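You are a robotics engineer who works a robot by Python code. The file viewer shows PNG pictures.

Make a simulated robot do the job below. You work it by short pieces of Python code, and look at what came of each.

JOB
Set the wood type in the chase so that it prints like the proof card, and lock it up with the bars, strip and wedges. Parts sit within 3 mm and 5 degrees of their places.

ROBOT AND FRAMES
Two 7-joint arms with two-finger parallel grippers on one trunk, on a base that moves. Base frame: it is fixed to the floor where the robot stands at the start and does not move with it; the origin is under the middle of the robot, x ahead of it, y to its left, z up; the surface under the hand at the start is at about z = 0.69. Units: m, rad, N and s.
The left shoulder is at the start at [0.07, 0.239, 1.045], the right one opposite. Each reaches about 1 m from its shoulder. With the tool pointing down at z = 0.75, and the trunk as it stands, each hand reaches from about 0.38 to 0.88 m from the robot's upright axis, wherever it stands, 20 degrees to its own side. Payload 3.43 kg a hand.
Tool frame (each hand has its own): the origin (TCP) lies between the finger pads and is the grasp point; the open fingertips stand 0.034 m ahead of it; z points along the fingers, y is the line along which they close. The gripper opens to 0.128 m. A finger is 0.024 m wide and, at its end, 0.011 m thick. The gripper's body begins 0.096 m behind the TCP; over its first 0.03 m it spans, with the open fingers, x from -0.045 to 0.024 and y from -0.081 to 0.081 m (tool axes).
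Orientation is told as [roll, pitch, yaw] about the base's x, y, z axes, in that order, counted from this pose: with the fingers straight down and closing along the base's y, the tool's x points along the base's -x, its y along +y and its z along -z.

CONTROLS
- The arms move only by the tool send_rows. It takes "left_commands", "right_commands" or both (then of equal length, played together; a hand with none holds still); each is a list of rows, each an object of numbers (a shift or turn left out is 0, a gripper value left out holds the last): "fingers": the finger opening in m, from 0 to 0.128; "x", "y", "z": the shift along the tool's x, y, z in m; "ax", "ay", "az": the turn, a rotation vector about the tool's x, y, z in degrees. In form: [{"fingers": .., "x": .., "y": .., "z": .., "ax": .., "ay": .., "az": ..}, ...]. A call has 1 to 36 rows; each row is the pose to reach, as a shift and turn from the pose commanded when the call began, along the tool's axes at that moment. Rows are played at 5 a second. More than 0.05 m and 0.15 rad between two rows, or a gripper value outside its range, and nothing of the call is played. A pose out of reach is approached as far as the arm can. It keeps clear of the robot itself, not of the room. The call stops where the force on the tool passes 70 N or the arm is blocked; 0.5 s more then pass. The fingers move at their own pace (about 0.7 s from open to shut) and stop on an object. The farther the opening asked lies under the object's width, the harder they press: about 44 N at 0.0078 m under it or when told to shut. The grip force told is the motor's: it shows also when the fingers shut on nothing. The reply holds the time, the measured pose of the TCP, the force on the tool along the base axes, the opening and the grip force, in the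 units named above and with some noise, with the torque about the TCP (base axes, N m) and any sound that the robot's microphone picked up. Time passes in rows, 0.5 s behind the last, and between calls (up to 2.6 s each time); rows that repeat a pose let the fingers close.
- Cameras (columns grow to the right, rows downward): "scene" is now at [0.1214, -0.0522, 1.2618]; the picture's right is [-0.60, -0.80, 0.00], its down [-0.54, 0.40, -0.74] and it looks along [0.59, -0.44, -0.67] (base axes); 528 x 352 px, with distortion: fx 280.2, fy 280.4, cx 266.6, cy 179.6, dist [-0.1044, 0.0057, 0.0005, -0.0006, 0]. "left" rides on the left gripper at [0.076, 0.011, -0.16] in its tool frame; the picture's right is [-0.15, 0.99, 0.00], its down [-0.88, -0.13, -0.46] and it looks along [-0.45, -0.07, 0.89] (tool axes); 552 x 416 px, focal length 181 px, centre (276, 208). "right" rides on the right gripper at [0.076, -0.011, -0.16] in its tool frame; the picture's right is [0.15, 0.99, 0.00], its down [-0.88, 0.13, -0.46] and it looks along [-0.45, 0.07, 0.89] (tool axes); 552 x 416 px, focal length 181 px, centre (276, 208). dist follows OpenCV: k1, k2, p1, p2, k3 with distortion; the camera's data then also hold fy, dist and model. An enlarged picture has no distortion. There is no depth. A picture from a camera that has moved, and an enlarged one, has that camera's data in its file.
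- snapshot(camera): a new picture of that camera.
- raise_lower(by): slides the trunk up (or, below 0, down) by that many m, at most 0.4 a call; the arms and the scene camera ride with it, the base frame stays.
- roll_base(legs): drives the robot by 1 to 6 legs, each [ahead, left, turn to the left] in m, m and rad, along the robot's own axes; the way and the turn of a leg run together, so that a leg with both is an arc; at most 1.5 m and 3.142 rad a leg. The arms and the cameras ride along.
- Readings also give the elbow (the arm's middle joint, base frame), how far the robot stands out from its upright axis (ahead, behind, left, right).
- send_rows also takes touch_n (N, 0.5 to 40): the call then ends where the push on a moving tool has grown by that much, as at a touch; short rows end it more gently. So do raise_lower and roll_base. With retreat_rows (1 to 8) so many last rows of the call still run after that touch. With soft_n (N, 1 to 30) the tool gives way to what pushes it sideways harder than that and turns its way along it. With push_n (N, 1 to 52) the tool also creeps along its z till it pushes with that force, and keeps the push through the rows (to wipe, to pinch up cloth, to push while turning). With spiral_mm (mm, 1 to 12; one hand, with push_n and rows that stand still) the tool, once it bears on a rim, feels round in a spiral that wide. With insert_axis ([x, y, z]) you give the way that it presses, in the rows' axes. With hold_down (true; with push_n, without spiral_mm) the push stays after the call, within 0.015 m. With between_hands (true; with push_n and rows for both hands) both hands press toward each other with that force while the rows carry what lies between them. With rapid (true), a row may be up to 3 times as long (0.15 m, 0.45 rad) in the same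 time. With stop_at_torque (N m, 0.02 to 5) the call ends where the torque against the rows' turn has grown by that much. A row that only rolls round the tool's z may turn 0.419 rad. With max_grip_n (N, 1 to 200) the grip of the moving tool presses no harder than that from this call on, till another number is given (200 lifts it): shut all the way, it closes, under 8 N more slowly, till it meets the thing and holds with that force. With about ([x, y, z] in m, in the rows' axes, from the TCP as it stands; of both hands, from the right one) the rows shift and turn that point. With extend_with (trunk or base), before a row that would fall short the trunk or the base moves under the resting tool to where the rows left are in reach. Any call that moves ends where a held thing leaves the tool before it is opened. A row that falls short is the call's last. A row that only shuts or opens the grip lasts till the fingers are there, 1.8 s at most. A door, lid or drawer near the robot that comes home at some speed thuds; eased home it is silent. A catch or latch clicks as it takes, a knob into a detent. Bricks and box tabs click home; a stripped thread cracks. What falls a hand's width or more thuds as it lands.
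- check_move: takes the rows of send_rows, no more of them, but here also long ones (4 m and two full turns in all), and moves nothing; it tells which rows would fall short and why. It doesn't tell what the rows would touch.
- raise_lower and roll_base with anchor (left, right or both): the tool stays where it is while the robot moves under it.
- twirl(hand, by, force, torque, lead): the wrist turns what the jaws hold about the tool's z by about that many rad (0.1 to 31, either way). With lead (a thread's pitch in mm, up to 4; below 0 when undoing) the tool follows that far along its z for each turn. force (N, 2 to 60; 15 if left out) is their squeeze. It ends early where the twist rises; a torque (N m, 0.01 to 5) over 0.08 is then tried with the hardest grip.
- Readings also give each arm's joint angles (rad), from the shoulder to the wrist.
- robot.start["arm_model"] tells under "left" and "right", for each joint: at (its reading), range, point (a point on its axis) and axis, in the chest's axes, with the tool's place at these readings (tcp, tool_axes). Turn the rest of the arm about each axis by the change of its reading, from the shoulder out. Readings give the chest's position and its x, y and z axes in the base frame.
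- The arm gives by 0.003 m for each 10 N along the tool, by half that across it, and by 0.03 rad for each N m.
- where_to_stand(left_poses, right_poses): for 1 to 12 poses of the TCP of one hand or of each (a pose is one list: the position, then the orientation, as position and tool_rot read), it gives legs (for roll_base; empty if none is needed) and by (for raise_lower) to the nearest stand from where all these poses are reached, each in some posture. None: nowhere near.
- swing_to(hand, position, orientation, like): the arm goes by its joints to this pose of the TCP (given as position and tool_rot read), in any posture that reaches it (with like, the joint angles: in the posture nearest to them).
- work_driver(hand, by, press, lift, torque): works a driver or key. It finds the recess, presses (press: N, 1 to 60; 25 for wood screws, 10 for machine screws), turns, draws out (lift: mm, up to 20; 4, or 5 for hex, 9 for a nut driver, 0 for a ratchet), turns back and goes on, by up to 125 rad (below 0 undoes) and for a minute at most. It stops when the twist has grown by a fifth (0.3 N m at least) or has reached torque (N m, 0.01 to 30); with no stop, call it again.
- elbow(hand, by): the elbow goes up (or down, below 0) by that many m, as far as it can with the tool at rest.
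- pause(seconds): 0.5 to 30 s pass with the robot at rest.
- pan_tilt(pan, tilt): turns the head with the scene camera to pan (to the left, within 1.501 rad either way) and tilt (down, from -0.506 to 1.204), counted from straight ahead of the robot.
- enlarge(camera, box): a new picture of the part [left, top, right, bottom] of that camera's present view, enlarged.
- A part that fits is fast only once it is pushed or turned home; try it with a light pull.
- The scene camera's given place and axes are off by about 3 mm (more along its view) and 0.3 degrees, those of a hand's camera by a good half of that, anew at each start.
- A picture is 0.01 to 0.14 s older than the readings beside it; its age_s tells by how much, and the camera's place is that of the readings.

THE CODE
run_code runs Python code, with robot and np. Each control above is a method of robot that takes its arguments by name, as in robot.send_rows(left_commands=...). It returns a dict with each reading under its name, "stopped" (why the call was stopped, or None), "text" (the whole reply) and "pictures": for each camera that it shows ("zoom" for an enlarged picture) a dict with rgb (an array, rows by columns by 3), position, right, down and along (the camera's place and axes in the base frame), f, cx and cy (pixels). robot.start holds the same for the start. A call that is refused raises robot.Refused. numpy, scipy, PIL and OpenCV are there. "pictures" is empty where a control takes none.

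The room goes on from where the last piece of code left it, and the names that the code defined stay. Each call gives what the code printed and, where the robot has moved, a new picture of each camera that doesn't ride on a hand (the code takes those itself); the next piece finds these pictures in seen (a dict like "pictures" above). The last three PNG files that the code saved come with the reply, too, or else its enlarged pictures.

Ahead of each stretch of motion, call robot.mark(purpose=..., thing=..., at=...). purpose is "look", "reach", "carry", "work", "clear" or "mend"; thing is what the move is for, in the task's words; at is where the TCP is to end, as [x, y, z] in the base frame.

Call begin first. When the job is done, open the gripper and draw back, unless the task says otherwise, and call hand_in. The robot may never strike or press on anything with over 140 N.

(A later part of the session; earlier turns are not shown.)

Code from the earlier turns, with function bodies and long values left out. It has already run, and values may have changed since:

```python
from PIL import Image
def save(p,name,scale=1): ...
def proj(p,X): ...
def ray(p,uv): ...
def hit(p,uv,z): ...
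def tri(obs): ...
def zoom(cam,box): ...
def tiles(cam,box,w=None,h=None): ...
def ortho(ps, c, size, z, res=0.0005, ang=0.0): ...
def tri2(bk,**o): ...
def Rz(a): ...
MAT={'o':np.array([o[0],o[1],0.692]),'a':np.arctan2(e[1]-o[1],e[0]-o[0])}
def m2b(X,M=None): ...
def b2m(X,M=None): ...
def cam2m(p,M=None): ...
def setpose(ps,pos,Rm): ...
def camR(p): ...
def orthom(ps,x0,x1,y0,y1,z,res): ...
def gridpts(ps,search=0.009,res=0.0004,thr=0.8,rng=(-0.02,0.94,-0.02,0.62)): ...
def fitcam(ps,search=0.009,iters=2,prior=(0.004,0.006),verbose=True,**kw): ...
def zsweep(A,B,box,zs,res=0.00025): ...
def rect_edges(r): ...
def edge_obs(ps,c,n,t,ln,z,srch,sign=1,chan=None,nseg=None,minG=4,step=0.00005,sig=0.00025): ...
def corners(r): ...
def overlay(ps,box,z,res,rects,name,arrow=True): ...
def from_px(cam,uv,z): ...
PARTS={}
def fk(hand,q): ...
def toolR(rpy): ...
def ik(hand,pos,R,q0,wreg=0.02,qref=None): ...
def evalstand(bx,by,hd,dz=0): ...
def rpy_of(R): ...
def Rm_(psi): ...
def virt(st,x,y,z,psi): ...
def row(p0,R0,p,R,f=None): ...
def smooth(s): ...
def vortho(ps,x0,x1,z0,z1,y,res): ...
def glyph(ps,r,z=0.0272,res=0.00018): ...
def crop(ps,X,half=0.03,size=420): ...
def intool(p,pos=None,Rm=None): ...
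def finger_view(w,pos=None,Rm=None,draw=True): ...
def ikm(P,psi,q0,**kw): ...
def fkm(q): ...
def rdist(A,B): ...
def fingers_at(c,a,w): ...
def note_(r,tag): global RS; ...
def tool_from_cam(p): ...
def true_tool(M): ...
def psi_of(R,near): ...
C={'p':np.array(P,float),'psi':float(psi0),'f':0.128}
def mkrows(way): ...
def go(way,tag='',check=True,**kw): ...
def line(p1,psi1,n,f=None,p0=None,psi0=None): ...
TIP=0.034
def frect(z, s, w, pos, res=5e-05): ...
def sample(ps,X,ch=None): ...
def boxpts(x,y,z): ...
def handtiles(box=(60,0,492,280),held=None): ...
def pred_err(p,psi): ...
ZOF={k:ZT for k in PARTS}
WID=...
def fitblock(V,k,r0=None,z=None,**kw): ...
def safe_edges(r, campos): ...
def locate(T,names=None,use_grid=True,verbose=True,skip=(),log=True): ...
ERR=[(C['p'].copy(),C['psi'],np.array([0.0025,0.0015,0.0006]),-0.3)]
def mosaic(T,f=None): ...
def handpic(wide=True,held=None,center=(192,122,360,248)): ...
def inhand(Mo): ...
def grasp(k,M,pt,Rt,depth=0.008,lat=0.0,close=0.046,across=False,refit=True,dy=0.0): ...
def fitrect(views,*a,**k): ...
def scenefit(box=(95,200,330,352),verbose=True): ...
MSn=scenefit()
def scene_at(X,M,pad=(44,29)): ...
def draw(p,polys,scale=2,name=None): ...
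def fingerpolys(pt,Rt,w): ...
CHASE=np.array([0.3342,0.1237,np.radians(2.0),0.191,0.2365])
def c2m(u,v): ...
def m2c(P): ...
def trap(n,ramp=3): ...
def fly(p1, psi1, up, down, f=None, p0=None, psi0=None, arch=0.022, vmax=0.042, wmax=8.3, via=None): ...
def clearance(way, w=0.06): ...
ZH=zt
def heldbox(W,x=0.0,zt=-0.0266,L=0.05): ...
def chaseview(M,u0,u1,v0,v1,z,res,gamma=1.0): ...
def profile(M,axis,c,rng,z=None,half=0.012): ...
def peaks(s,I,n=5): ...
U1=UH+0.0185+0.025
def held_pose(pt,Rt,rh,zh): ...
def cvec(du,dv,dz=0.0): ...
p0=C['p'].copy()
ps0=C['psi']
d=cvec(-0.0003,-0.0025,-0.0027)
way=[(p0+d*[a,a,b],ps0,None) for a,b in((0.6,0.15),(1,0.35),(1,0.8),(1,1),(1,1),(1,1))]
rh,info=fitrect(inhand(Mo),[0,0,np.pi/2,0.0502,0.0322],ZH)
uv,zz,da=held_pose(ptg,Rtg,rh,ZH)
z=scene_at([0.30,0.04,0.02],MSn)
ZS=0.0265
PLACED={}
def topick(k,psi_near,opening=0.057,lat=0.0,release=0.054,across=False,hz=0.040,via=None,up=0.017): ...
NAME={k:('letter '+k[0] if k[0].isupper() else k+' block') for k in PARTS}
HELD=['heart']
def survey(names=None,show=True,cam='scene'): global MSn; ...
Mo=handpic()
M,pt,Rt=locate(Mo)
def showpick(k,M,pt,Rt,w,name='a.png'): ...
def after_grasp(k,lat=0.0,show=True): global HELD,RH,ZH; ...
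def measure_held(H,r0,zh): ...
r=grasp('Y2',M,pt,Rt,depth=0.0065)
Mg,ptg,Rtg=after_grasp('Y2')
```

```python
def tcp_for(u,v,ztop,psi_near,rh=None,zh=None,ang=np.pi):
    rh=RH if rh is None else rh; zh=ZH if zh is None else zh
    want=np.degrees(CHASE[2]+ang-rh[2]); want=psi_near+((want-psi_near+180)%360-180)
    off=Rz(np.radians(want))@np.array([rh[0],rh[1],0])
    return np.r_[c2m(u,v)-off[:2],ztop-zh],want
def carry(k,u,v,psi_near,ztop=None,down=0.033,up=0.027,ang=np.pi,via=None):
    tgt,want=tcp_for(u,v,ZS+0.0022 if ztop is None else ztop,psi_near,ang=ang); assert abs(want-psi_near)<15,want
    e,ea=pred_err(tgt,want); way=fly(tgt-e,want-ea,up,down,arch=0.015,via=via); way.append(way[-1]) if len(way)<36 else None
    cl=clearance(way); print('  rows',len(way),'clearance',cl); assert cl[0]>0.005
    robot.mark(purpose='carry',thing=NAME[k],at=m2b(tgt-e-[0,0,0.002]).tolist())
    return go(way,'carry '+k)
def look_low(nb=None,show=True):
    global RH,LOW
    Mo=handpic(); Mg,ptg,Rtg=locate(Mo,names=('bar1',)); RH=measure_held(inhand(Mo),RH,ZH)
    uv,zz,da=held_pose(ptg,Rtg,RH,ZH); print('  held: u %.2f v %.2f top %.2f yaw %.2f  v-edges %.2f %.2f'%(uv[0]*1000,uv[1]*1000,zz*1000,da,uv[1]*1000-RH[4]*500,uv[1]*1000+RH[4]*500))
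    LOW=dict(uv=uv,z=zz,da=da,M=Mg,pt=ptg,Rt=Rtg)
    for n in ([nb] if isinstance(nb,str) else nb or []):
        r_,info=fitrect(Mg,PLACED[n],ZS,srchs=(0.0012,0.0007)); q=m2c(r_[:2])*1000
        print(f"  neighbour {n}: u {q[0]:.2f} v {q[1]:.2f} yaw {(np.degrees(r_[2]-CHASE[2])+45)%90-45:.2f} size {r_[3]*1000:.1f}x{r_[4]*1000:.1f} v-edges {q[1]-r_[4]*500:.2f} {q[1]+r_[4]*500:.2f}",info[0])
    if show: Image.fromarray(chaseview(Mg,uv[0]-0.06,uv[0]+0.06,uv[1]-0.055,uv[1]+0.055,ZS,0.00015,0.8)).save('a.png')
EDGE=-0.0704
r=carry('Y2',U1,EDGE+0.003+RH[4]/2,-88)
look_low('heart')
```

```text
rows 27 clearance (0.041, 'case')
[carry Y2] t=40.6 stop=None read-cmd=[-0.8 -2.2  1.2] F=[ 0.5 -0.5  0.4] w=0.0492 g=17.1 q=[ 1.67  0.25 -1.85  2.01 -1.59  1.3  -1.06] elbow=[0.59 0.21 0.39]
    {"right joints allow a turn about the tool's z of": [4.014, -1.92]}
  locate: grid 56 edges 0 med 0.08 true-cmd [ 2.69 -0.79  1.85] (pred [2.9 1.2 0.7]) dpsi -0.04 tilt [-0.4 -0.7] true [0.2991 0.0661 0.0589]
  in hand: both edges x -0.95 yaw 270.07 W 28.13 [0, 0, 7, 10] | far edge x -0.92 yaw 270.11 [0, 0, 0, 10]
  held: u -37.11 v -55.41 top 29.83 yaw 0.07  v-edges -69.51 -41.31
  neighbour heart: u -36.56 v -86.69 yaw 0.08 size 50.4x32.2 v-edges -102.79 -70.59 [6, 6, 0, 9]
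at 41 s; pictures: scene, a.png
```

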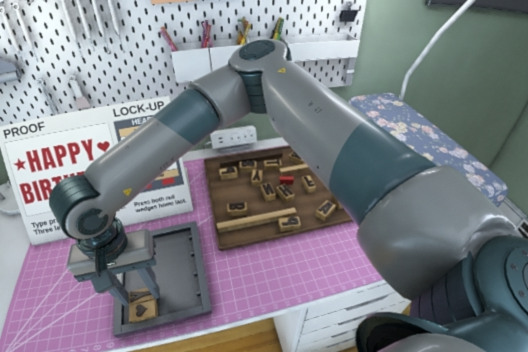

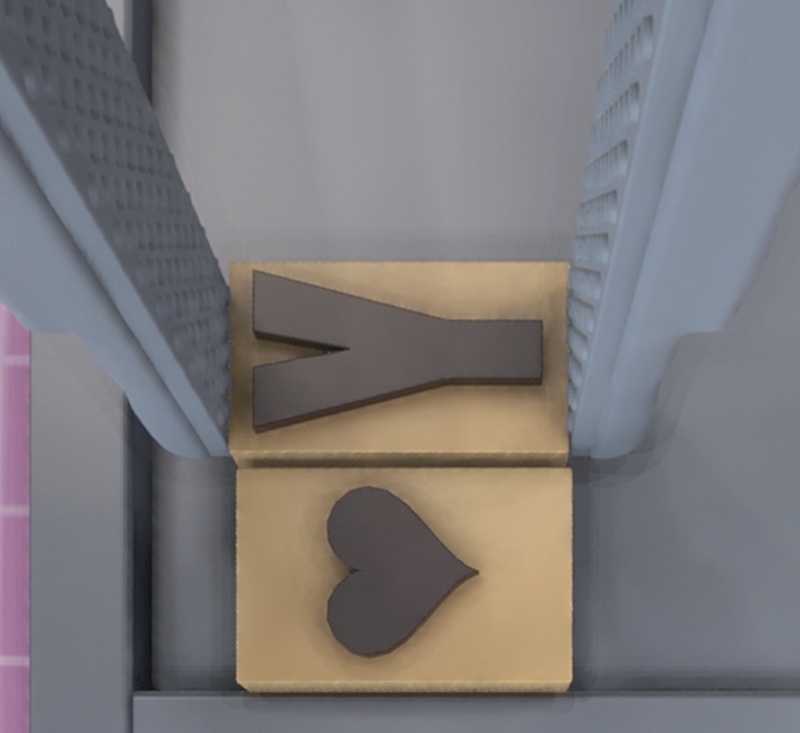

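```python
def seat(k,u,edge,side,over=0.0009,zover=0.0007,release=0.054):
    # side=-1: the neighbour lies toward -v
    uv,zz,da=LOW['uv'],LOW['z'],LOW['da']
    vt=edge-side*RH[4]/2; d=cvec(u-uv[0],vt-uv[1]+side*over,ZS-zz-zover); print('  seat move',np.round(d*1000,2),'turn',round(-da,2)); assert np.abs(d).max()<0.009 and abs(da)<2
    p0=C['p'].copy(); ps0=C['psi']
    way=[(p0+d*[a,a,b],ps0-da*a,None) for a,b in((0.55,0.15),(0.95,0.35),(1,0.75),(1,1),(1,1))]
    if release: way.append((way[-1][0],way[-1][1],release))
    r=go(way,'seat '+k)
    PLACED[k]=np.array([*c2m(u,vt),CHASE[2]+np.pi,RH[3],RH[4]]); PARTS.pop(k,None); return r
def nextpick(k,psi_near,opening=0.057,lat=0.0,names=None,**kw):
    global M,pt,Rt,SV
    r=topick(k,psi_near,opening,lat,release=None,**kw)
    SV=survey(names)
    Mo=handpic(); M,pt,Rt=locate(Mo); showpick(k,M,pt,Rt,opening)
r=seat('Y2',-0.0366,-0.0706,-1)
nextpick('P1',-92,opening=0.056,lat=0.007)
```

```text
seat move [ 0.58 -1.97 -4.03] turn -0.07
[seat Y2] t=42.1 stop=None read-cmd=[0.7 0.  0.3] F=[-0.1 -0.1  0.1] w=0.0541 g=0.1 q=[ 1.66  0.25 -1.85  2.01 -1.6   1.3  -1.05] elbow=[0.59 0.2  0.38]
    {'left_mean force': [-0.07, -0.2, 0.34], 'right_mean force': [0.38, 0.26, 1.15], "right joints allow a turn about the tool's z of": [4.014, -1.92]}
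  rows 18 clearance (0.028, 'card')
[to P1] t=46.2 stop=None read-cmd=[-0.6  0.6  0.9] F=[-0.1  0.5 -0.3] w=0.0564 g=0.1 q=[ 1.67  0.74 -1.85  1.4  -1.46  1.37 -2.1 ] elbow=[0.8  0.19 0.37]
    {"right joints allow a turn about the tool's z of": [5.061, -0.873]}
  scene heart: u -36.27 v -86.69 yaw 0.06 size 50.2x32.0 v-edges -102.67 -70.70 [6, 6, 10, 10]
  scene Y2: u -35.99 v -56.06 yaw 0.05 size 50.3x27.7 v-edges -69.89 -42.23 [5, 5, 10, 10]
  locate: grid 11 edges 74 med 0.11 true-cmd [3.83 1.38 0.77] (pred [3.  1.  0.8]) dpsi 0.19 tilt [-3.4 -1. ] true [0.5362 0.4019 0.0739]
at 46 s; pictures: scene, s.png, a.png
```

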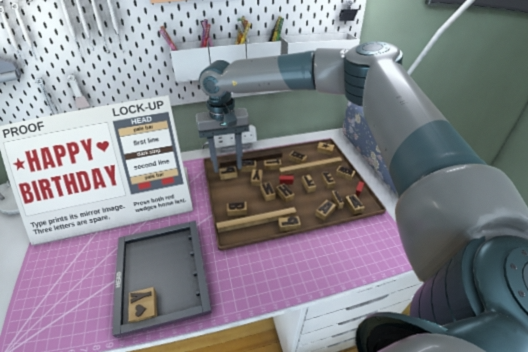

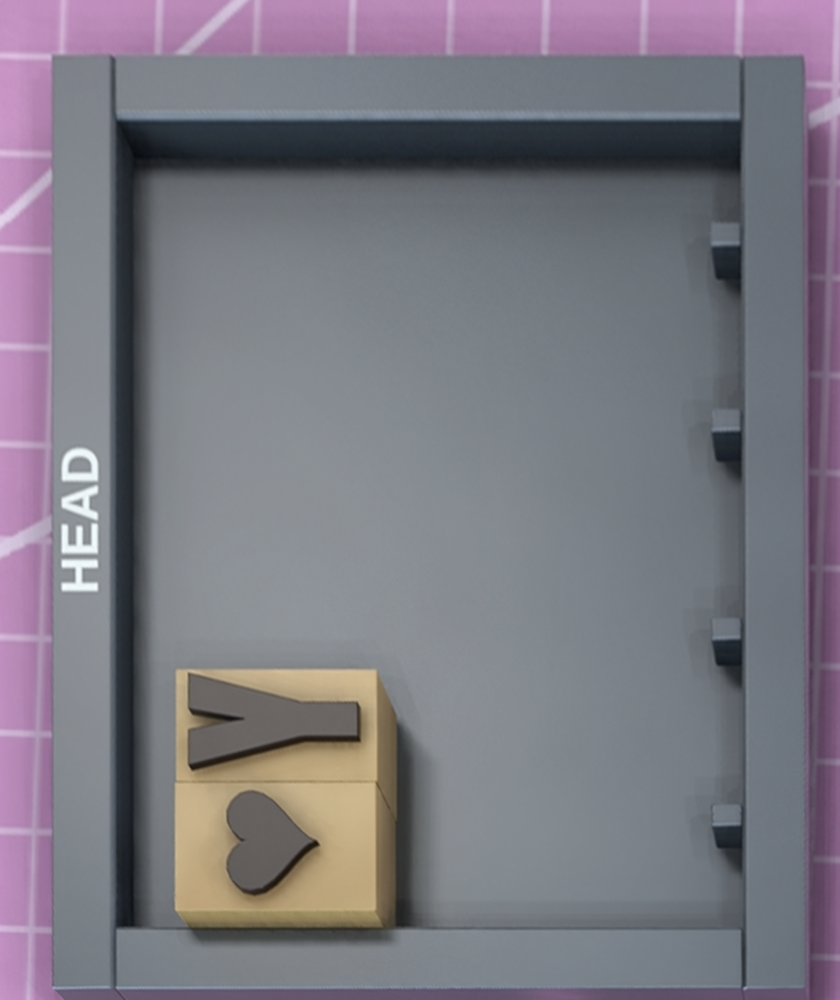

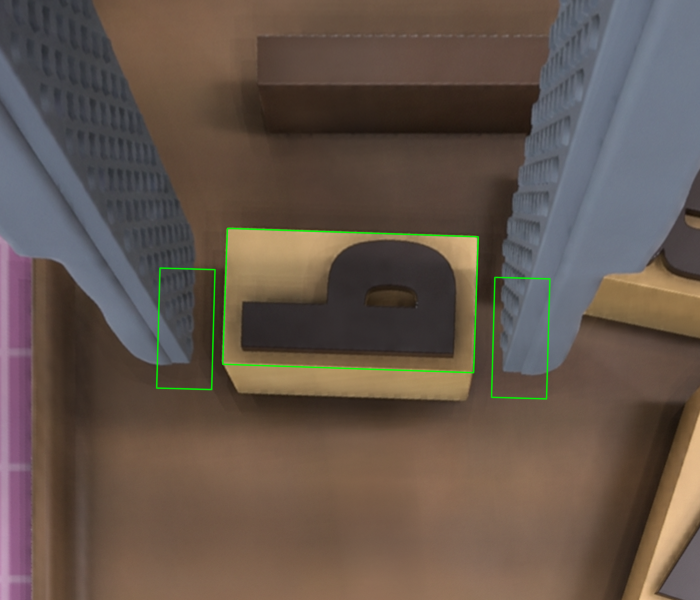

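```python
r=grasp('P1',M,pt,Rt,depth=0.008,lat=0.0075)
Mg,ptg,Rtg=after_grasp('P1')
assert 0.048<r['right_grip_width']<0.0505
r=carry('P1',-0.0364,-0.0423+0.0045+RH[4]/2,-268)
look_low('Y2')
```

```text
refit P1 [-0.09  0.05] -0.05 ([5, 5, 10, 0], 20)
  move [ -0.91  -0.85 -23.44] turn -0.4
[grasp P1] t=48.2 stop=None read-cmd=[-0.6 -0.1 -0.3] F=[-0.   0.3 -0.4] w=0.049 g=17.1 q=[ 1.66  0.73 -1.88  1.4  -1.47  1.32 -2.08] elbow=[0.8  0.19 0.36]
    {'left_mean force': [-0.2, -0.11, 0.21], 'right_mean force': [0.0, 0.0, 0.13], "right joints allow a turn about the tool's z of": [5.061, -0.873]}
  locate: grid 11 edges 61 med 0.15 true-cmd [3.   1.07 0.67] (pred [3.4 1.2 0.8]) dpsi 0.12 tilt [0.2 3.6] true [0.5344 0.4008 0.0504]
  in hand: both edges x -7.30 yaw 90.20 W 27.01 [0, 0, 10, 0] | far edge x -7.20 yaw 90.20 [0, 0, 10, 0]
  depth 8.1  expected in hand [-7.69  0.91] 90.12
  rows 34 clearance (0.018, 'card')
[carry P1] t=55.1 stop=None read-cmd=[-0.3 -1.4  0.9] F=[-0.5  0.1 -0.2] w=0.049 g=17.3 q=[ 1.79  0.24 -1.99  1.93 -1.5   1.16  1.97] elbow=[0.6  0.2  0.42]
    {"right joints allow a turn about the tool's z of": [1.047, -4.887]}
  locate: grid 73 edges 0 med 0.12 true-cmd [1.61 0.69 1.55] (pred [2.7 1.3 0.7]) dpsi 0.06 tilt [ 1.5 -0.4] true [0.2973 0.1049 0.0555]
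  in hand: both edges x -7.05 yaw 90.14 W 27.57 [0, 0, 10, 7] | far edge x -7.23 yaw 90.21 [0, 0, 10, 0]
  held: u -37.48 v -24.77 top 29.58 yaw -0.06  v-edges -38.37 -11.17
  neighbour Y2: u -36.31 v -56.39 yaw 0.08 size 50.3x27.8 v-edges -70.31 -42.46 [5, 5, 10, 10]
at 55 s; pictures: scene, h.png, a.png
```

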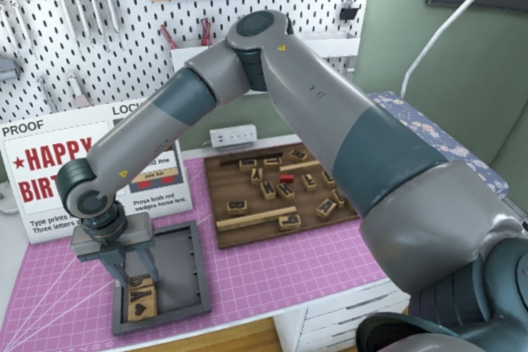

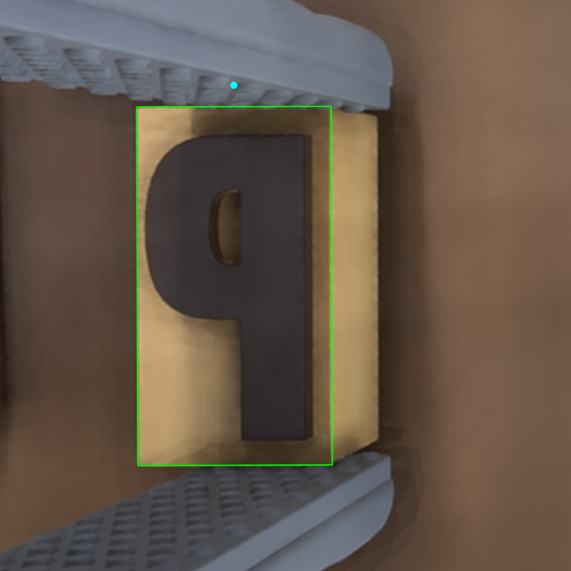

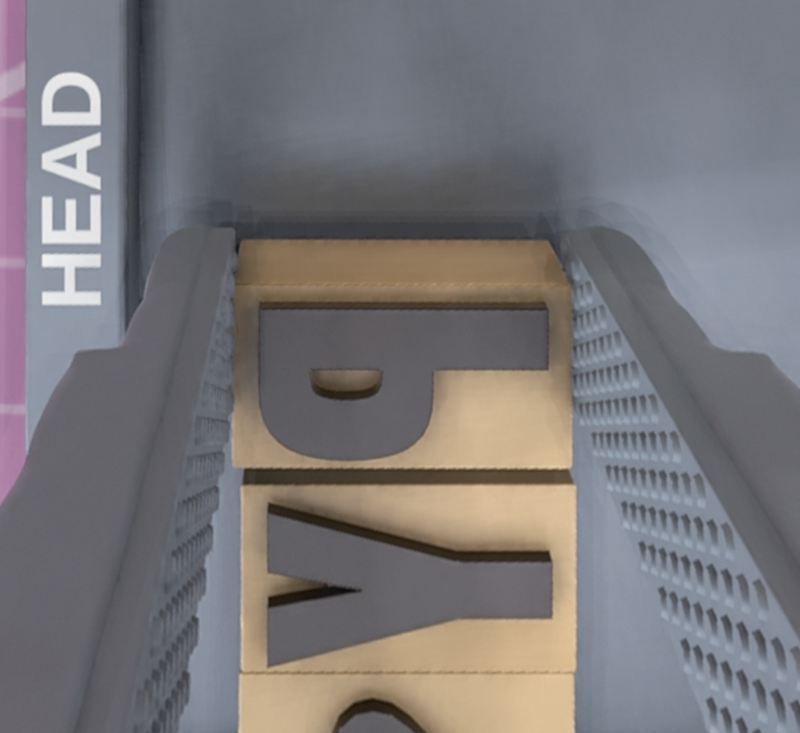

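```python
r=seat('P1',-0.0364,-0.04245,-1,over=0.0011)
nextpick('P2',-277)
```

```text
seat move [ 1.26 -5.14 -3.78] turn 0.06
[seat P1] t=56.5 stop=None read-cmd=[ 0.5 -1.6 -0.2] F=[0.9 0.1 0.3] w=0.054 g=0.1 q=[ 1.78  0.24 -1.99  1.94 -1.51  1.16  1.99] elbow=[0.59 0.2  0.42]
    {'left_mean force': [0.51, 0.03, 0.07], 'right_mean force': [0.97, -0.01, 1.47], "right joints allow a turn about the tool's z of": [1.047, -4.887]}
  rows 17 clearance (0.156, 'card')
[to P2] t=60.9 stop=None read-cmd=[0.5 0.4 1.5] F=[ 0.5  0.2 -0.4] w=0.0569 g=0.0 q=[ 1.93  1.18 -2.13  2.27 -1.61  1.31  1.55] elbow=[0.97 0.1  0.4 ]
    {"right joints allow a turn about the tool's z of": [1.396, -4.538]}
  scene heart: u -36.25 v -86.70 yaw 0.07 size 50.3x32.0 v-edges -102.68 -70.72 [6, 6, 10, 10]
  scene Y2: u -35.94 v -56.28 yaw -0.02 size 50.2x27.3 v-edges -69.92 -42.63 [5, 5, 9, 10]
  scene P1: u -36.22 v -28.37 yaw -0.06 size 50.2x26.9 v-edges -41.83 -14.91 [5, 5, 7, 10]
  locate: grid 42 edges 85 med 0.13 true-cmd [4.95 2.06 1.87] (pred [4.8 1.9 0.2]) dpsi 0.31 tilt [-0.7 -3.1] true [0.652  0.1773 0.0757]
at 61 s; pictures: scene, s.png, a.png
```

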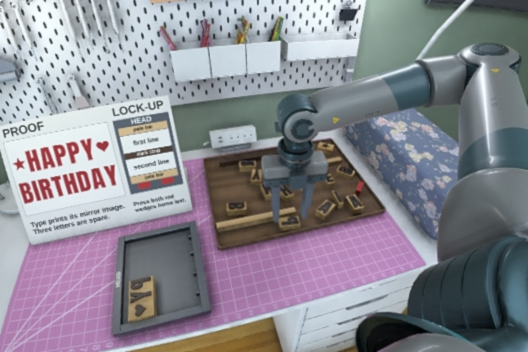

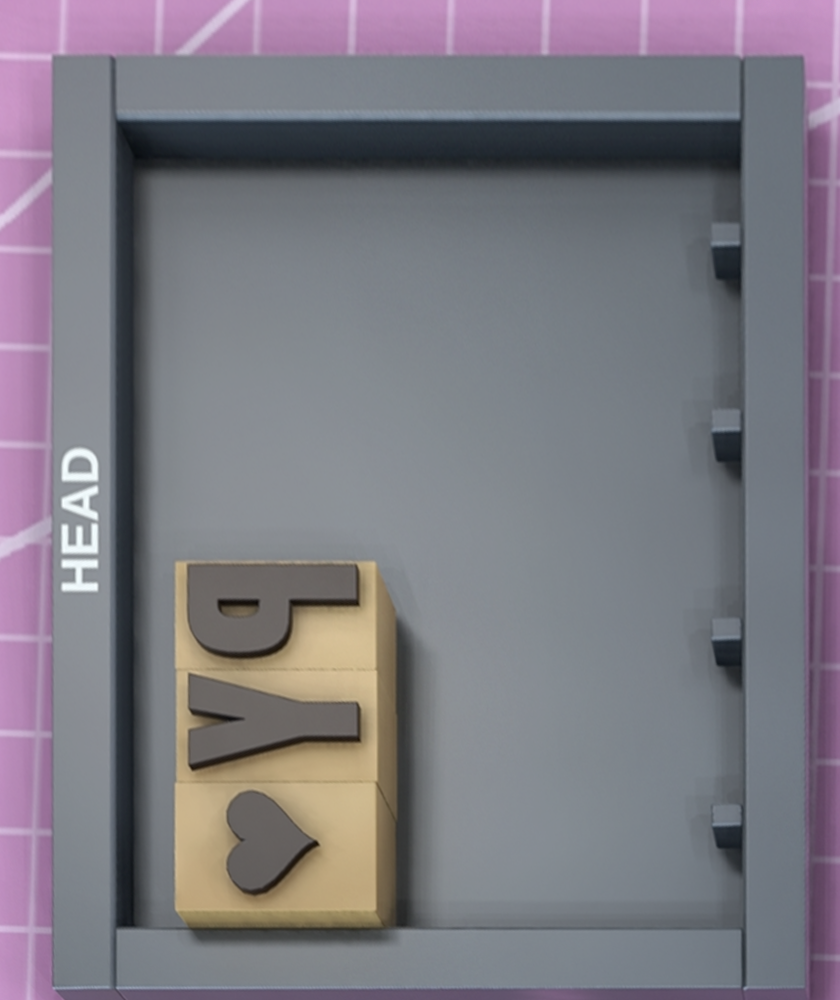

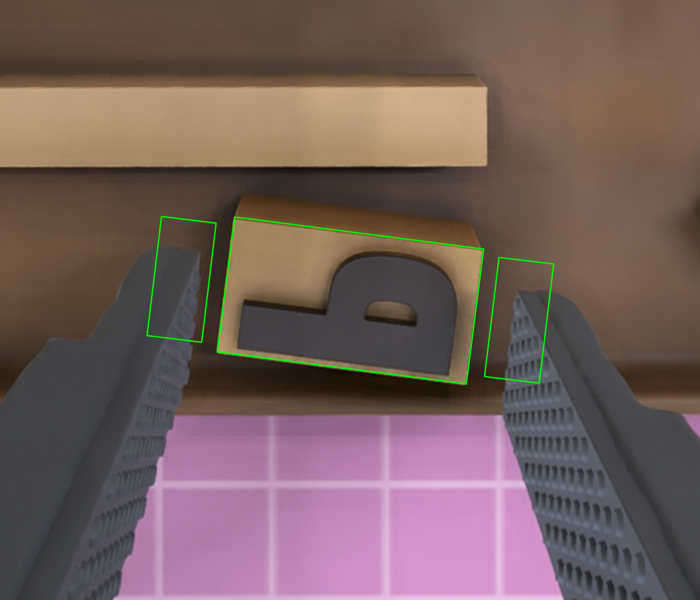

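```python
r=grasp('P2',M,pt,Rt,depth=0.0075,lat=-0.0008)
Mg,ptg,Rtg=after_grasp('P2')
assert 0.048<r['right_grip_width']<0.0505
r=carry('P2',-0.0364,-0.0150+0.0045+RH[4]/2,-88)
look_low('P1')
```

```text
refit P2 [-0.16 -0.27] 0.1 ([5, 5, 10, 10], 30)
  move [ -0.23  -1.2  -24.71] turn -0.33
[grasp P2] t=63.4 stop=None read-cmd=[-0.5  1.1 -0.4] F=[-0.1  0.4  0. ] w=0.049 g=17.2 q=[ 1.87  1.16 -2.14  2.26 -1.68  1.27  1.58] elbow=[0.96 0.1  0.39]
    {'left_mean force': [-0.12, 0.05, -0.14], 'right_mean force': [0.05, -0.17, -0.13], "right joints allow a turn about the tool's z of": [1.396, -4.538]}
  locate: grid 31 edges 66 med 0.10 true-cmd [3.98 2.74 0.18] (pred [5.  2.1 1.8]) dpsi 0.13 tilt [2.9 0.8] true [0.6508 0.1768 0.0493]
  in hand: both edges x 0.84 yaw 270.27 W 27.11 [0, 0, 8, 9] | far edge x 0.88 yaw 270.11 [0, 0, 0, 9]
  depth 9.2  expected in hand [ 0.52 -1.11] 270.08
  rows 35 clearance (0.14, 'card')
[carry P2] t=71.2 stop=None read-cmd=[ 0.1 -0.8  0.3] F=[ 0.6 -0.2 -0.6] w=0.049 g=17.0 q=[ 1.7   0.29 -1.9   1.88 -1.54  1.26 -1.24] elbow=[0.61 0.21 0.39]
    {"right joints allow a turn about the tool's z of": [4.189, -1.745]}
  locate: grid 63 edges 0 med 0.10 true-cmd [2.12 0.29 0.14] (pred [ 2.7 -0.8  1.8]) dpsi -0.08 tilt [1.4 2.8] true [0.2971 0.1275 0.0518]
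  in hand: both edges x 0.98 yaw 270.32 W 27.01 [0, 0, 8, 9] | far edge x 1.08 yaw 270.34 [0, 0, 0, 9]
  held: u -36.90 v 4.03 top 27.01 yaw 0.18  v-edges -9.57 17.63
  neighbour P1: u -36.43 v -28.75 yaw 0.03 size 50.4x27.0 v-edges -42.22 -15.27 [5, 5, 8, 10]
at 71 s; pictures: scene, h.png, a.png
```

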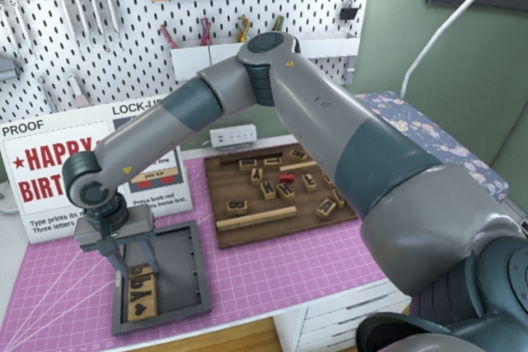

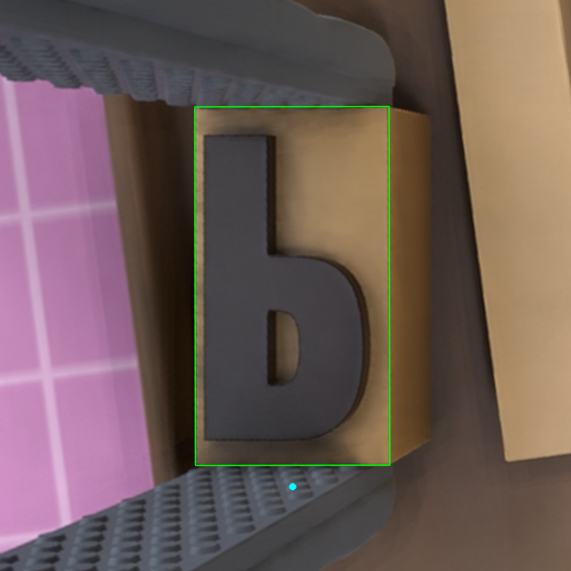

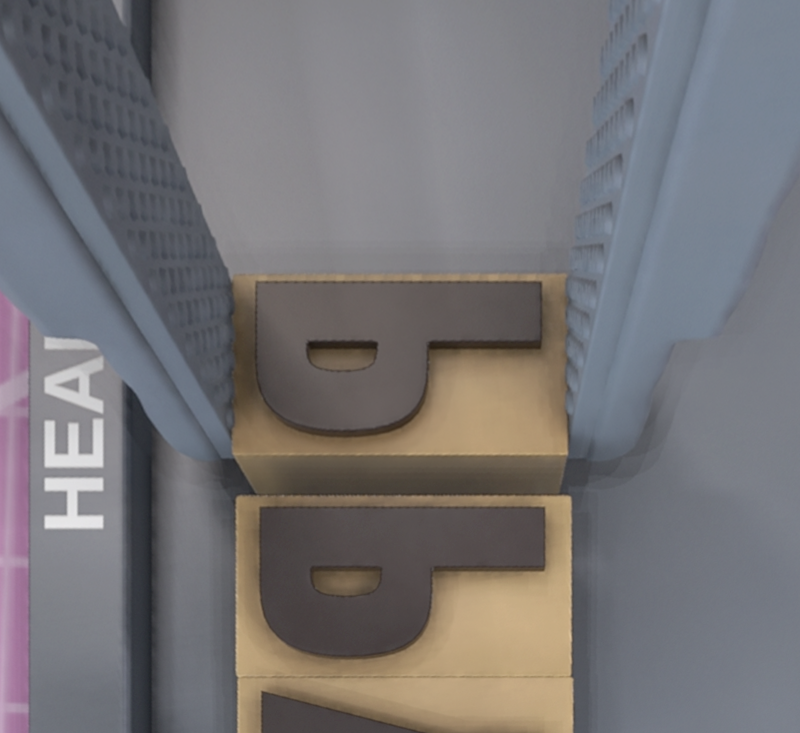

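```python
def pred_err(p,psi):
    w=np.array([np.exp(-0.5*(np.linalg.norm((e[0]-p)[:2])/0.12)**2)+1e-4 for e in ERR]); w/=w.sum()
    return w@np.array([e[2] for e in ERR]), w@np.array([e[3] for e in ERR])
r=seat('P2',-0.0364,-0.01527,-1,over=0.0012,zover=0.0006)
nextpick('A2',-178)
```

```text
seat move [ 0.74 -6.88 -1.11] turn -0.18
[seat P2] t=72.6 stop=None read-cmd=[ 0.4 -0.2  1.2] F=[ 0.  -1.4 -0.5] w=0.0543 g=0.0 q=[ 1.7   0.29 -1.9   1.89 -1.54  1.26 -1.22] elbow=[0.61 0.21 0.39]
    {'left_mean force': [-0.15, -0.14, -0.09], 'right_mean force': [0.68, -0.08, -0.41], "right joints allow a turn about the tool's z of": [4.189, -1.745]}
  rows 21 clearance (0.093, 'case')
[to A2] t=77.9 stop=None read-cmd=[ 0.6 -1.3 -1. ] F=[ 0.7 -1.   0.1] w=0.0571 g=0.1 q=[ 1.89  1.64 -1.98  2.12 -1.63  1.5  -0.73] elbow=[ 1.08 -0.06  0.33]
    {"right joints allow a turn about the tool's z of": [3.665, -2.269]}
  scene heart: u -36.26 v -86.69 yaw 0.08 size 50.2x31.9 v-edges -102.66 -70.73 [6, 6, 10, 10]
  scene Y2: u -35.95 v -56.29 yaw 0.02 size 50.2x27.3 v-edges -69.92 -42.66 [5, 5, 9, 9]
  scene P1: u -36.25 v -27.94 yaw 0.00 size 50.2x27.8 v-edges -41.83 -14.04 [5, 5, 7, 1]
  scene P2: u -35.54 v -1.76 yaw -0.06 size 50.2x28.1 v-edges -15.81 12.29 [5, 5, 9, 10]
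  locate: grid 38 edges 84 med 0.12 true-cmd [4.63 1.11 0.11] (pred [5.2 2.1 0.2]) dpsi 0.07 tilt [-1.2 -4.1] true [0.8421 0.1921 0.0739]
at 78 s; pictures: scene, s.png, a.png
```

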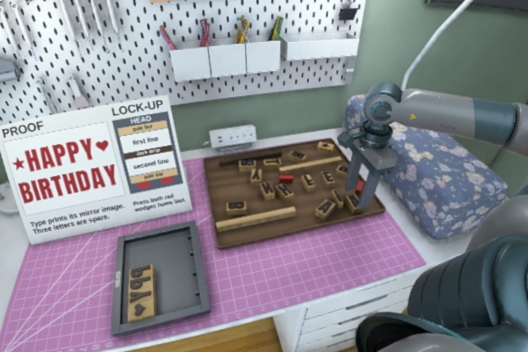

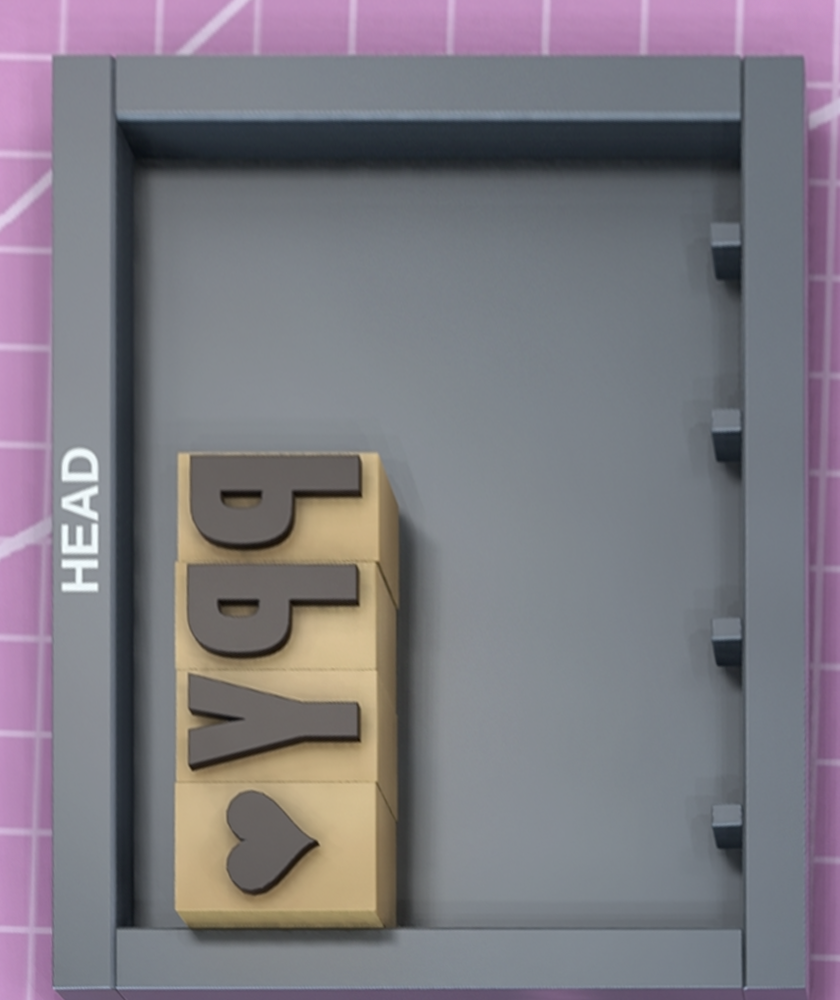

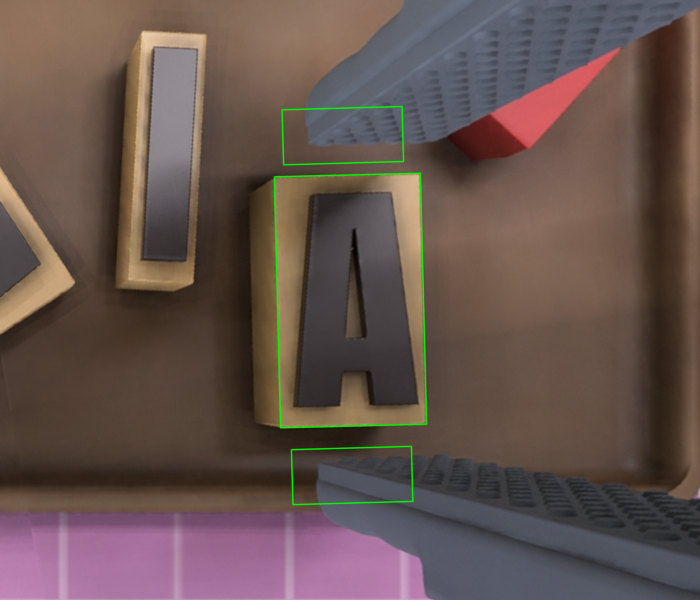

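```python
r=grasp('A2',M,pt,Rt,depth=0.007,lat=-0.0005)
Mg,ptg,Rtg=after_grasp('A2')
assert 0.048<r['right_grip_width']<0.0505
r=carry('A2',-0.0364,0.0121+0.0045+RH[4]/2,-88)
look_low('P2')
```

```text
refit A2 [-0.1  -0.03] -0.05 ([5, 5, 10, 10], 30)
  move [  1.     1.   -22.43] turn -0.19
[grasp A2] t=80.1 stop=None read-cmd=[-1.1  0.2 -0.1] F=[-0.3  0.3 -0.1] w=0.0488 g=17.3 q=[ 1.84  1.63 -2.01  2.11 -1.67  1.44 -0.72] elbow=[ 1.07 -0.05  0.34]
    {'left_mean force': [0.19, -0.27, -0.31], 'right_mean force': [0.11, -0.01, -0.3], "right joints allow a turn about the tool's z of": [3.665, -2.269]}
  locate: grid 37 edges 65 med 0.12 true-cmd [4.92 1.13 0.26] (pred [5.  1.8 0.2]) dpsi -0.22 tilt [-0.2  0.2] true [0.8433 0.1932 0.0517]
  in hand: both edges x 0.60 yaw 269.75 W 29.25 [0, 0, 9, 10] | far edge x 0.56 yaw 269.80 [0, 0, 0, 10]
  depth 6.8  expected in hand [0.68 0.  ] 270.34
  rows 25 clearance (0.092, 'case')
[carry A2] t=85.8 stop=None read-cmd=[-1.9 -0.3  0.1] F=[-0.5  0.5 -1.2] w=0.0488 g=17.1 q=[ 1.7   0.3  -1.9   1.8  -1.51  1.26 -1.33] elbow=[0.61 0.21 0.4 ]
    {"right joints allow a turn about the tool's z of": [4.363, -1.571]}
  locate: grid 65 edges 0 med 0.09 true-cmd [1.19 0.34 1.27] (pred [2.3 0.5 1. ]) dpsi -0.18 tilt [ 0.  -3.8] true [0.2956 0.154  0.0562]
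  in hand: both edges x 0.65 yaw 269.91 W 29.14 [0, 0, 8, 10] | far edge x 0.68 yaw 269.98 [0, 0, 0, 10]
  held: u -37.55 v 30.86 top 29.01 yaw -0.03  v-edges 16.26 45.46
  neighbour P2: u -35.75 v -1.65 yaw 0.09 size 50.4x27.0 v-edges -15.16 11.86 [5, 5, 10, 10]
at 86 s; pictures: scene, h.png, a.png
```

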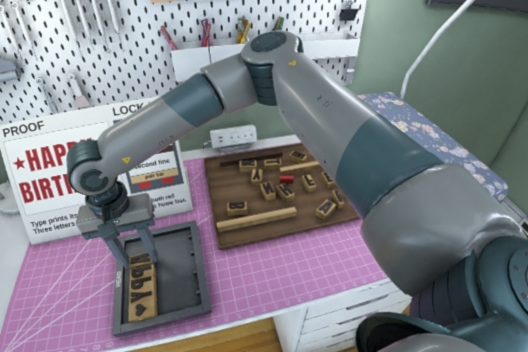

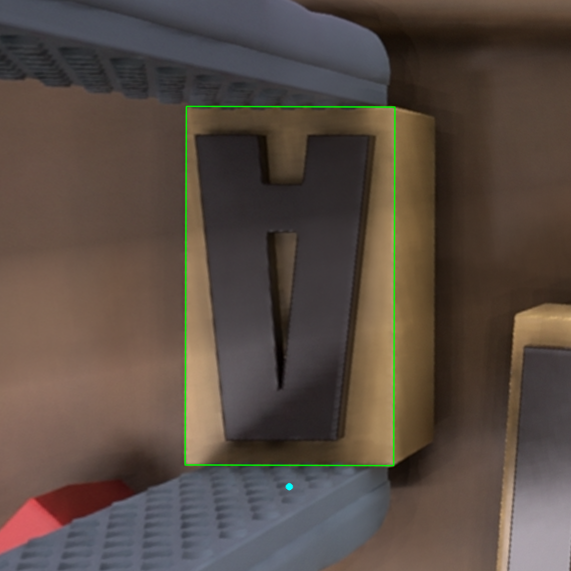

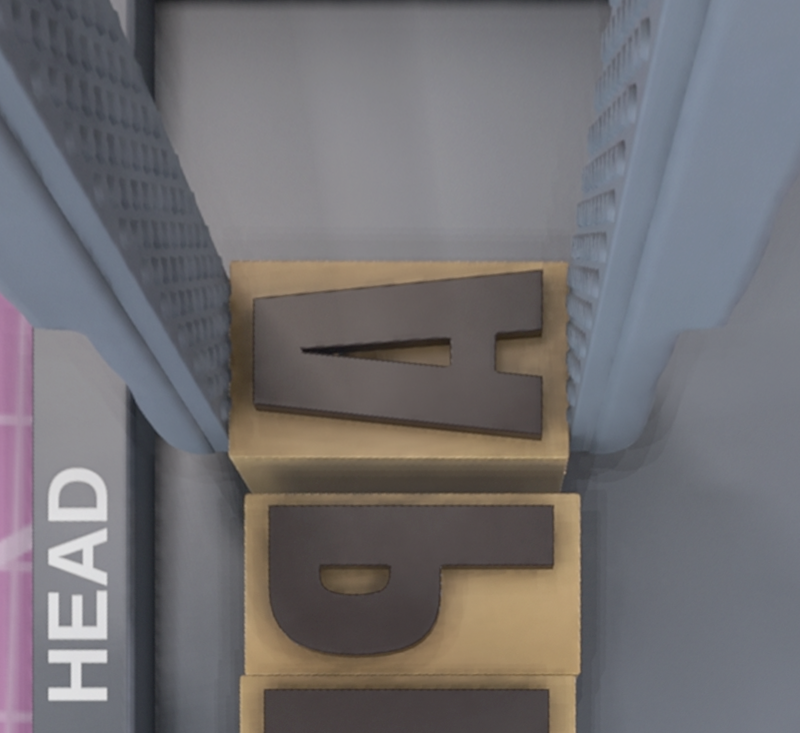

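```python
r=seat('A2',-0.0364,0.01186,-1,over=0.0012,zover=0.0008)
nextpick('H1',-139,opening=0.056,lat=-0.003,names=['P2','A2'])
```

```text
seat move [ 1.34 -5.55 -3.31] turn 0.03
[seat A2] t=87.5 stop=None read-cmd=[-0.9  1.3  1.1] F=[-0.8  0.3 -0.4] w=0.0541 g=0.1 q=[ 1.7   0.3  -1.9   1.82 -1.52  1.26 -1.32] elbow=[0.61 0.21 0.39]
    {'left_mean force': [0.05, 0.09, 0.13], 'right_mean force': [-0.13, 0.02, 0.37], "right joints allow a turn about the tool's z of": [4.363, -1.571]}
  rows 21 clearance (0.036, 'bins')
[to H1] t=93.2 stop=None read-cmd=[-1.2  0.6  1.5] F=[-1.   0.4 -0.5] w=0.0562 g=0.0 q=[ 1.77  1.06 -1.99  1.33 -1.41  1.35 -1.68] elbow=[0.92 0.13 0.38]
    {"right joints allow a turn about the tool's z of": [4.712, -1.222]}
  scene P2: u -35.51 v -1.39 yaw -0.06 size 50.2x28.9 v-edges -15.82 13.04 [5, 5, 9, 1]
  scene A2: u -35.93 v 26.23 yaw -0.02 size 50.2x29.5 v-edges 11.49 40.98 [5, 5, 9, 10]
  locate: grid 0 edges 77 med 0.09 true-cmd [2.84 2.14 1.78] (pred [3.9 1.3 0.6]) dpsi -0.21 tilt [-4.  -3.4] true [0.7644 0.4264 0.0752]
at 93 s; pictures: scene, s.png, a.png
```

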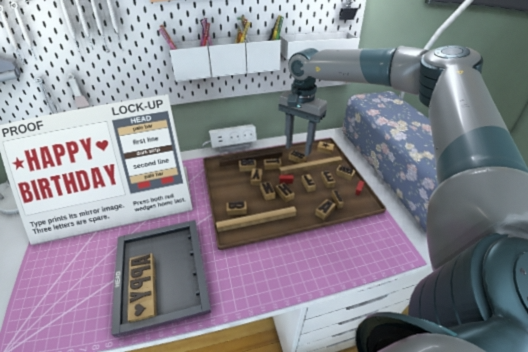

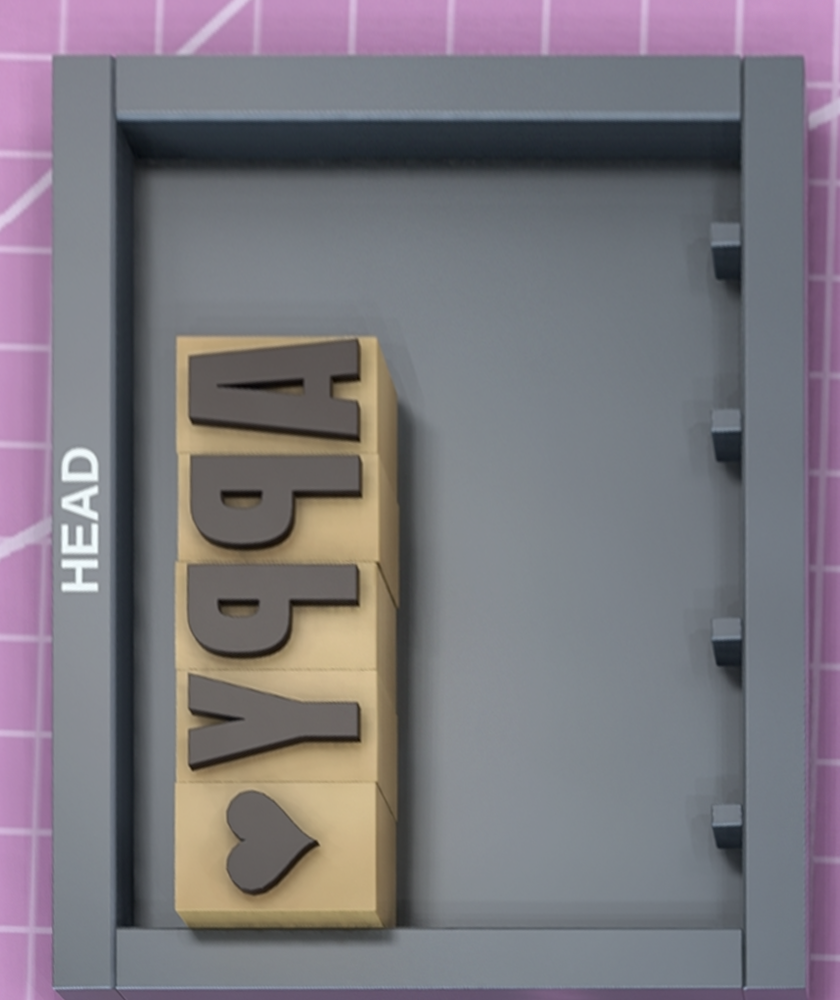

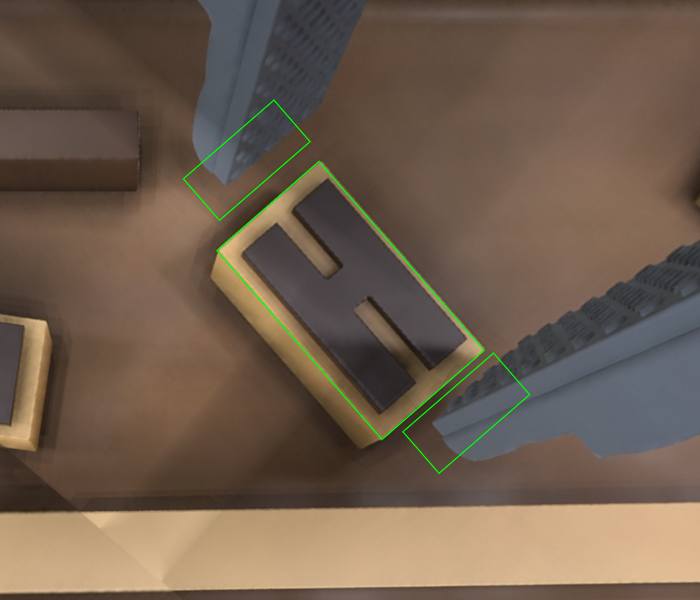

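```python
r=grasp('H1',M,pt,Rt,depth=0.0075,lat=-0.0022,dy=-0.0002)
Mg,ptg,Rtg=after_grasp('H1')
assert 0.048<r['right_grip_width']<0.0505
r=carry('H1',-0.0364,0.0409+0.0045+RH[4]/2,-88)
look_low('A2')
```

```text
refit H1 [0.2  0.17] -0.06 ([5, 5, 5, 10], 26)
  move [  0.53  -0.99 -24.19] turn 0.12
[grasp H1] t=95.2 stop=None read-cmd=[-0.8 -0.1 -0.5] F=[ 0.   0.5 -0.1] w=0.049 g=17.2 q=[ 1.73  1.06 -1.99  1.34 -1.43  1.31 -1.68] elbow=[0.92 0.13 0.37]
    {'left_mean force': [0.1, 0.17, 0.06], 'right_mean force': [0.35, 0.1, -0.03], "right joints allow a turn about the tool's z of": [4.712, -1.222]}
  locate: grid 0 edges 64 med 0.15 true-cmd [3.56 2.04 1.  ] (pred [3.4 1.7 1.1]) dpsi -0.47 tilt [-3.5  1.1] true [0.7657 0.4254 0.0502]
  in hand: both edges x 2.72 yaw 270.05 W 28.95 [0, 0, 2, 9] | far edge x 1.79 yaw 269.97 [0, 0, 0, 9]
  depth 8.3  expected in hand [ 2.9  -0.26] 270.32
  rows 25 clearance (0.037, 'bins')
[carry H1] t=101.0 stop=None read-cmd=[-0.8  0.9  0.8] F=[ 0.2  0.6 -0.9] w=0.049 g=17.5 q=[ 1.7   0.31 -1.9   1.73 -1.5   1.26 -1.41] elbow=[0.62 0.21 0.39]
    {"right joints allow a turn about the tool's z of": [4.712, -1.571]}
  locate: grid 67 edges 0 med 0.08 true-cmd [2.4  0.79 1.48] (pred [2.1 0.5 1. ]) dpsi -0.12 tilt [-1.3  1.5] true [0.296  0.1835 0.0549]
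  in hand: both edges x 1.91 yaw 270.19 W 27.22 [0, 0, 7, 9] | far edge x 1.85 yaw 270.23 [0, 0, 0, 9]
  held: u -36.11 v 59.24 top 29.15 yaw 0.16  v-edges 45.69 72.79
  neighbour A2: u -36.14 v 26.41 yaw -0.14 size 50.4x29.0 v-edges 11.90 40.91 [5, 5, 10, 10]
at 101 s; pictures: scene, h.png, a.png
```

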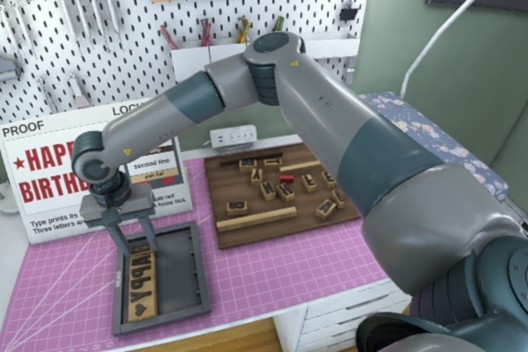

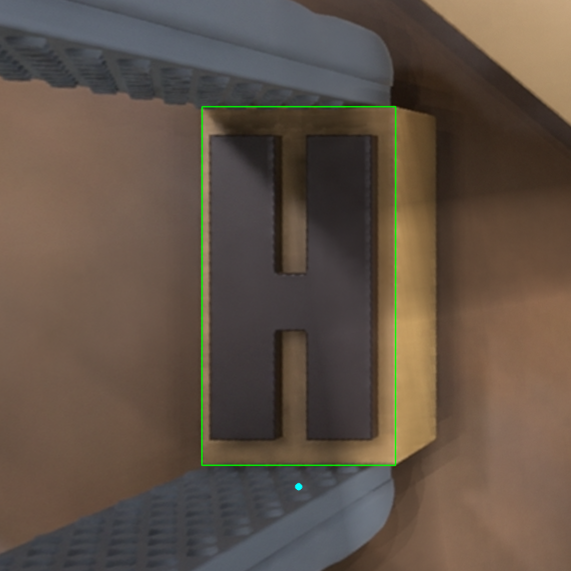

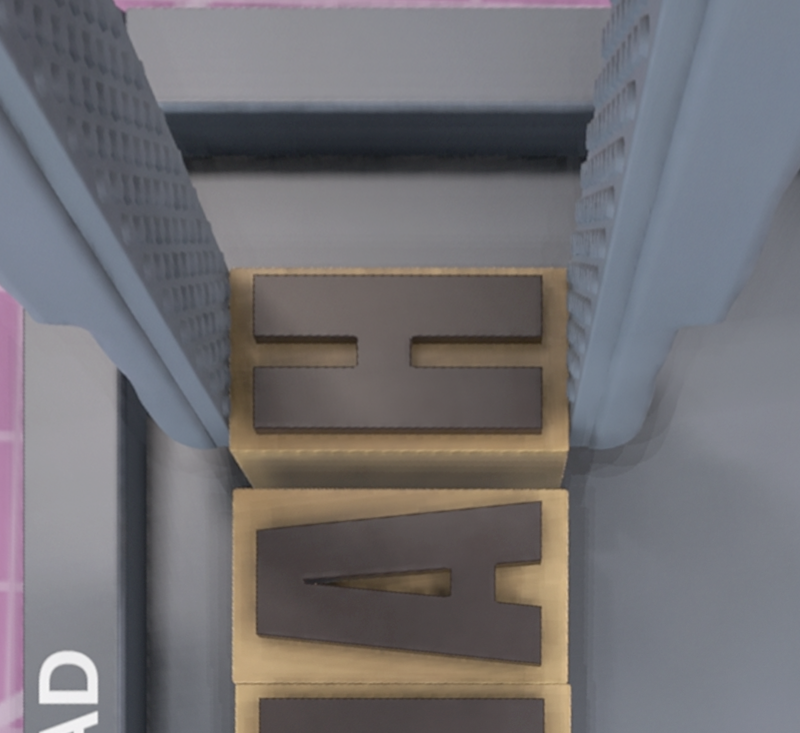

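```python
print('far',peaks(*profile(LOW['M'],'v',0.108,(-0.055,-0.02),half=0.016),n=6),m2c(LOW['M'][0]['position']),LOW['M'][0]['position'][2])
r=seat('H1',-0.0364,0.0409,-1,over=0.0013,zover=0.0008)
nextpick('star',-127,opening=0.057,names=['A2','H1'])
```

```text
far [(92.65, -21), (102.3, 24), (103.25, 17), (103.9, 14), (118.6, 20), (120.05, -8)] [-0.02417321 -0.01421303] 0.21134467473444873
  seat move [-0.08 -6.1  -3.45] turn -0.16
[seat H1] t=102.5 stop=None read-cmd=[-0.1 -1.2  0.7] F=[-0.   0.9  0.2] w=0.0541 g=0.2 q=[ 1.7   0.3  -1.91  1.74 -1.5   1.26 -1.39] elbow=[0.62 0.2  0.39]
    {'left_mean force': [-0.08, -0.02, -0.06], 'right_mean force': [1.19, -0.59, 0.93], "right joints allow a turn about the tool's z of": [4.712, -1.571]}
  rows 23 clearance (0.014, 'bins')
[to star] t=108.0 stop=None read-cmd=[0.3 1.9 0.2] F=[-0.3  0.3 -0.2] w=0.0571 g=0.0 q=[ 1.73  1.12 -1.97  1.1  -1.39  1.38 -2.18] elbow=[0.94 0.12 0.37]
    {"right joints allow a turn about the tool's z of": [5.236, -0.698]}
  scene A2: u -35.89 v 25.96 yaw 0.03 size 50.2x29.0 v-edges 11.46 40.46 [5, 5, 9, 7]
  scene H1: u -36.17 v 54.03 yaw 0.08 size 50.3x28.0 v-edges 40.01 68.05 [5, 5, 1, 2]
  locate: grid 0 edges 40 med 0.11 true-cmd [4.73 5.23 0.83] (pred [3.6 1.9 1.1]) dpsi -0.03 tilt [2.1 1.1] true [0.8727 0.451  0.0738]
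at 108 s; pictures: scene, s.png, a.png
```

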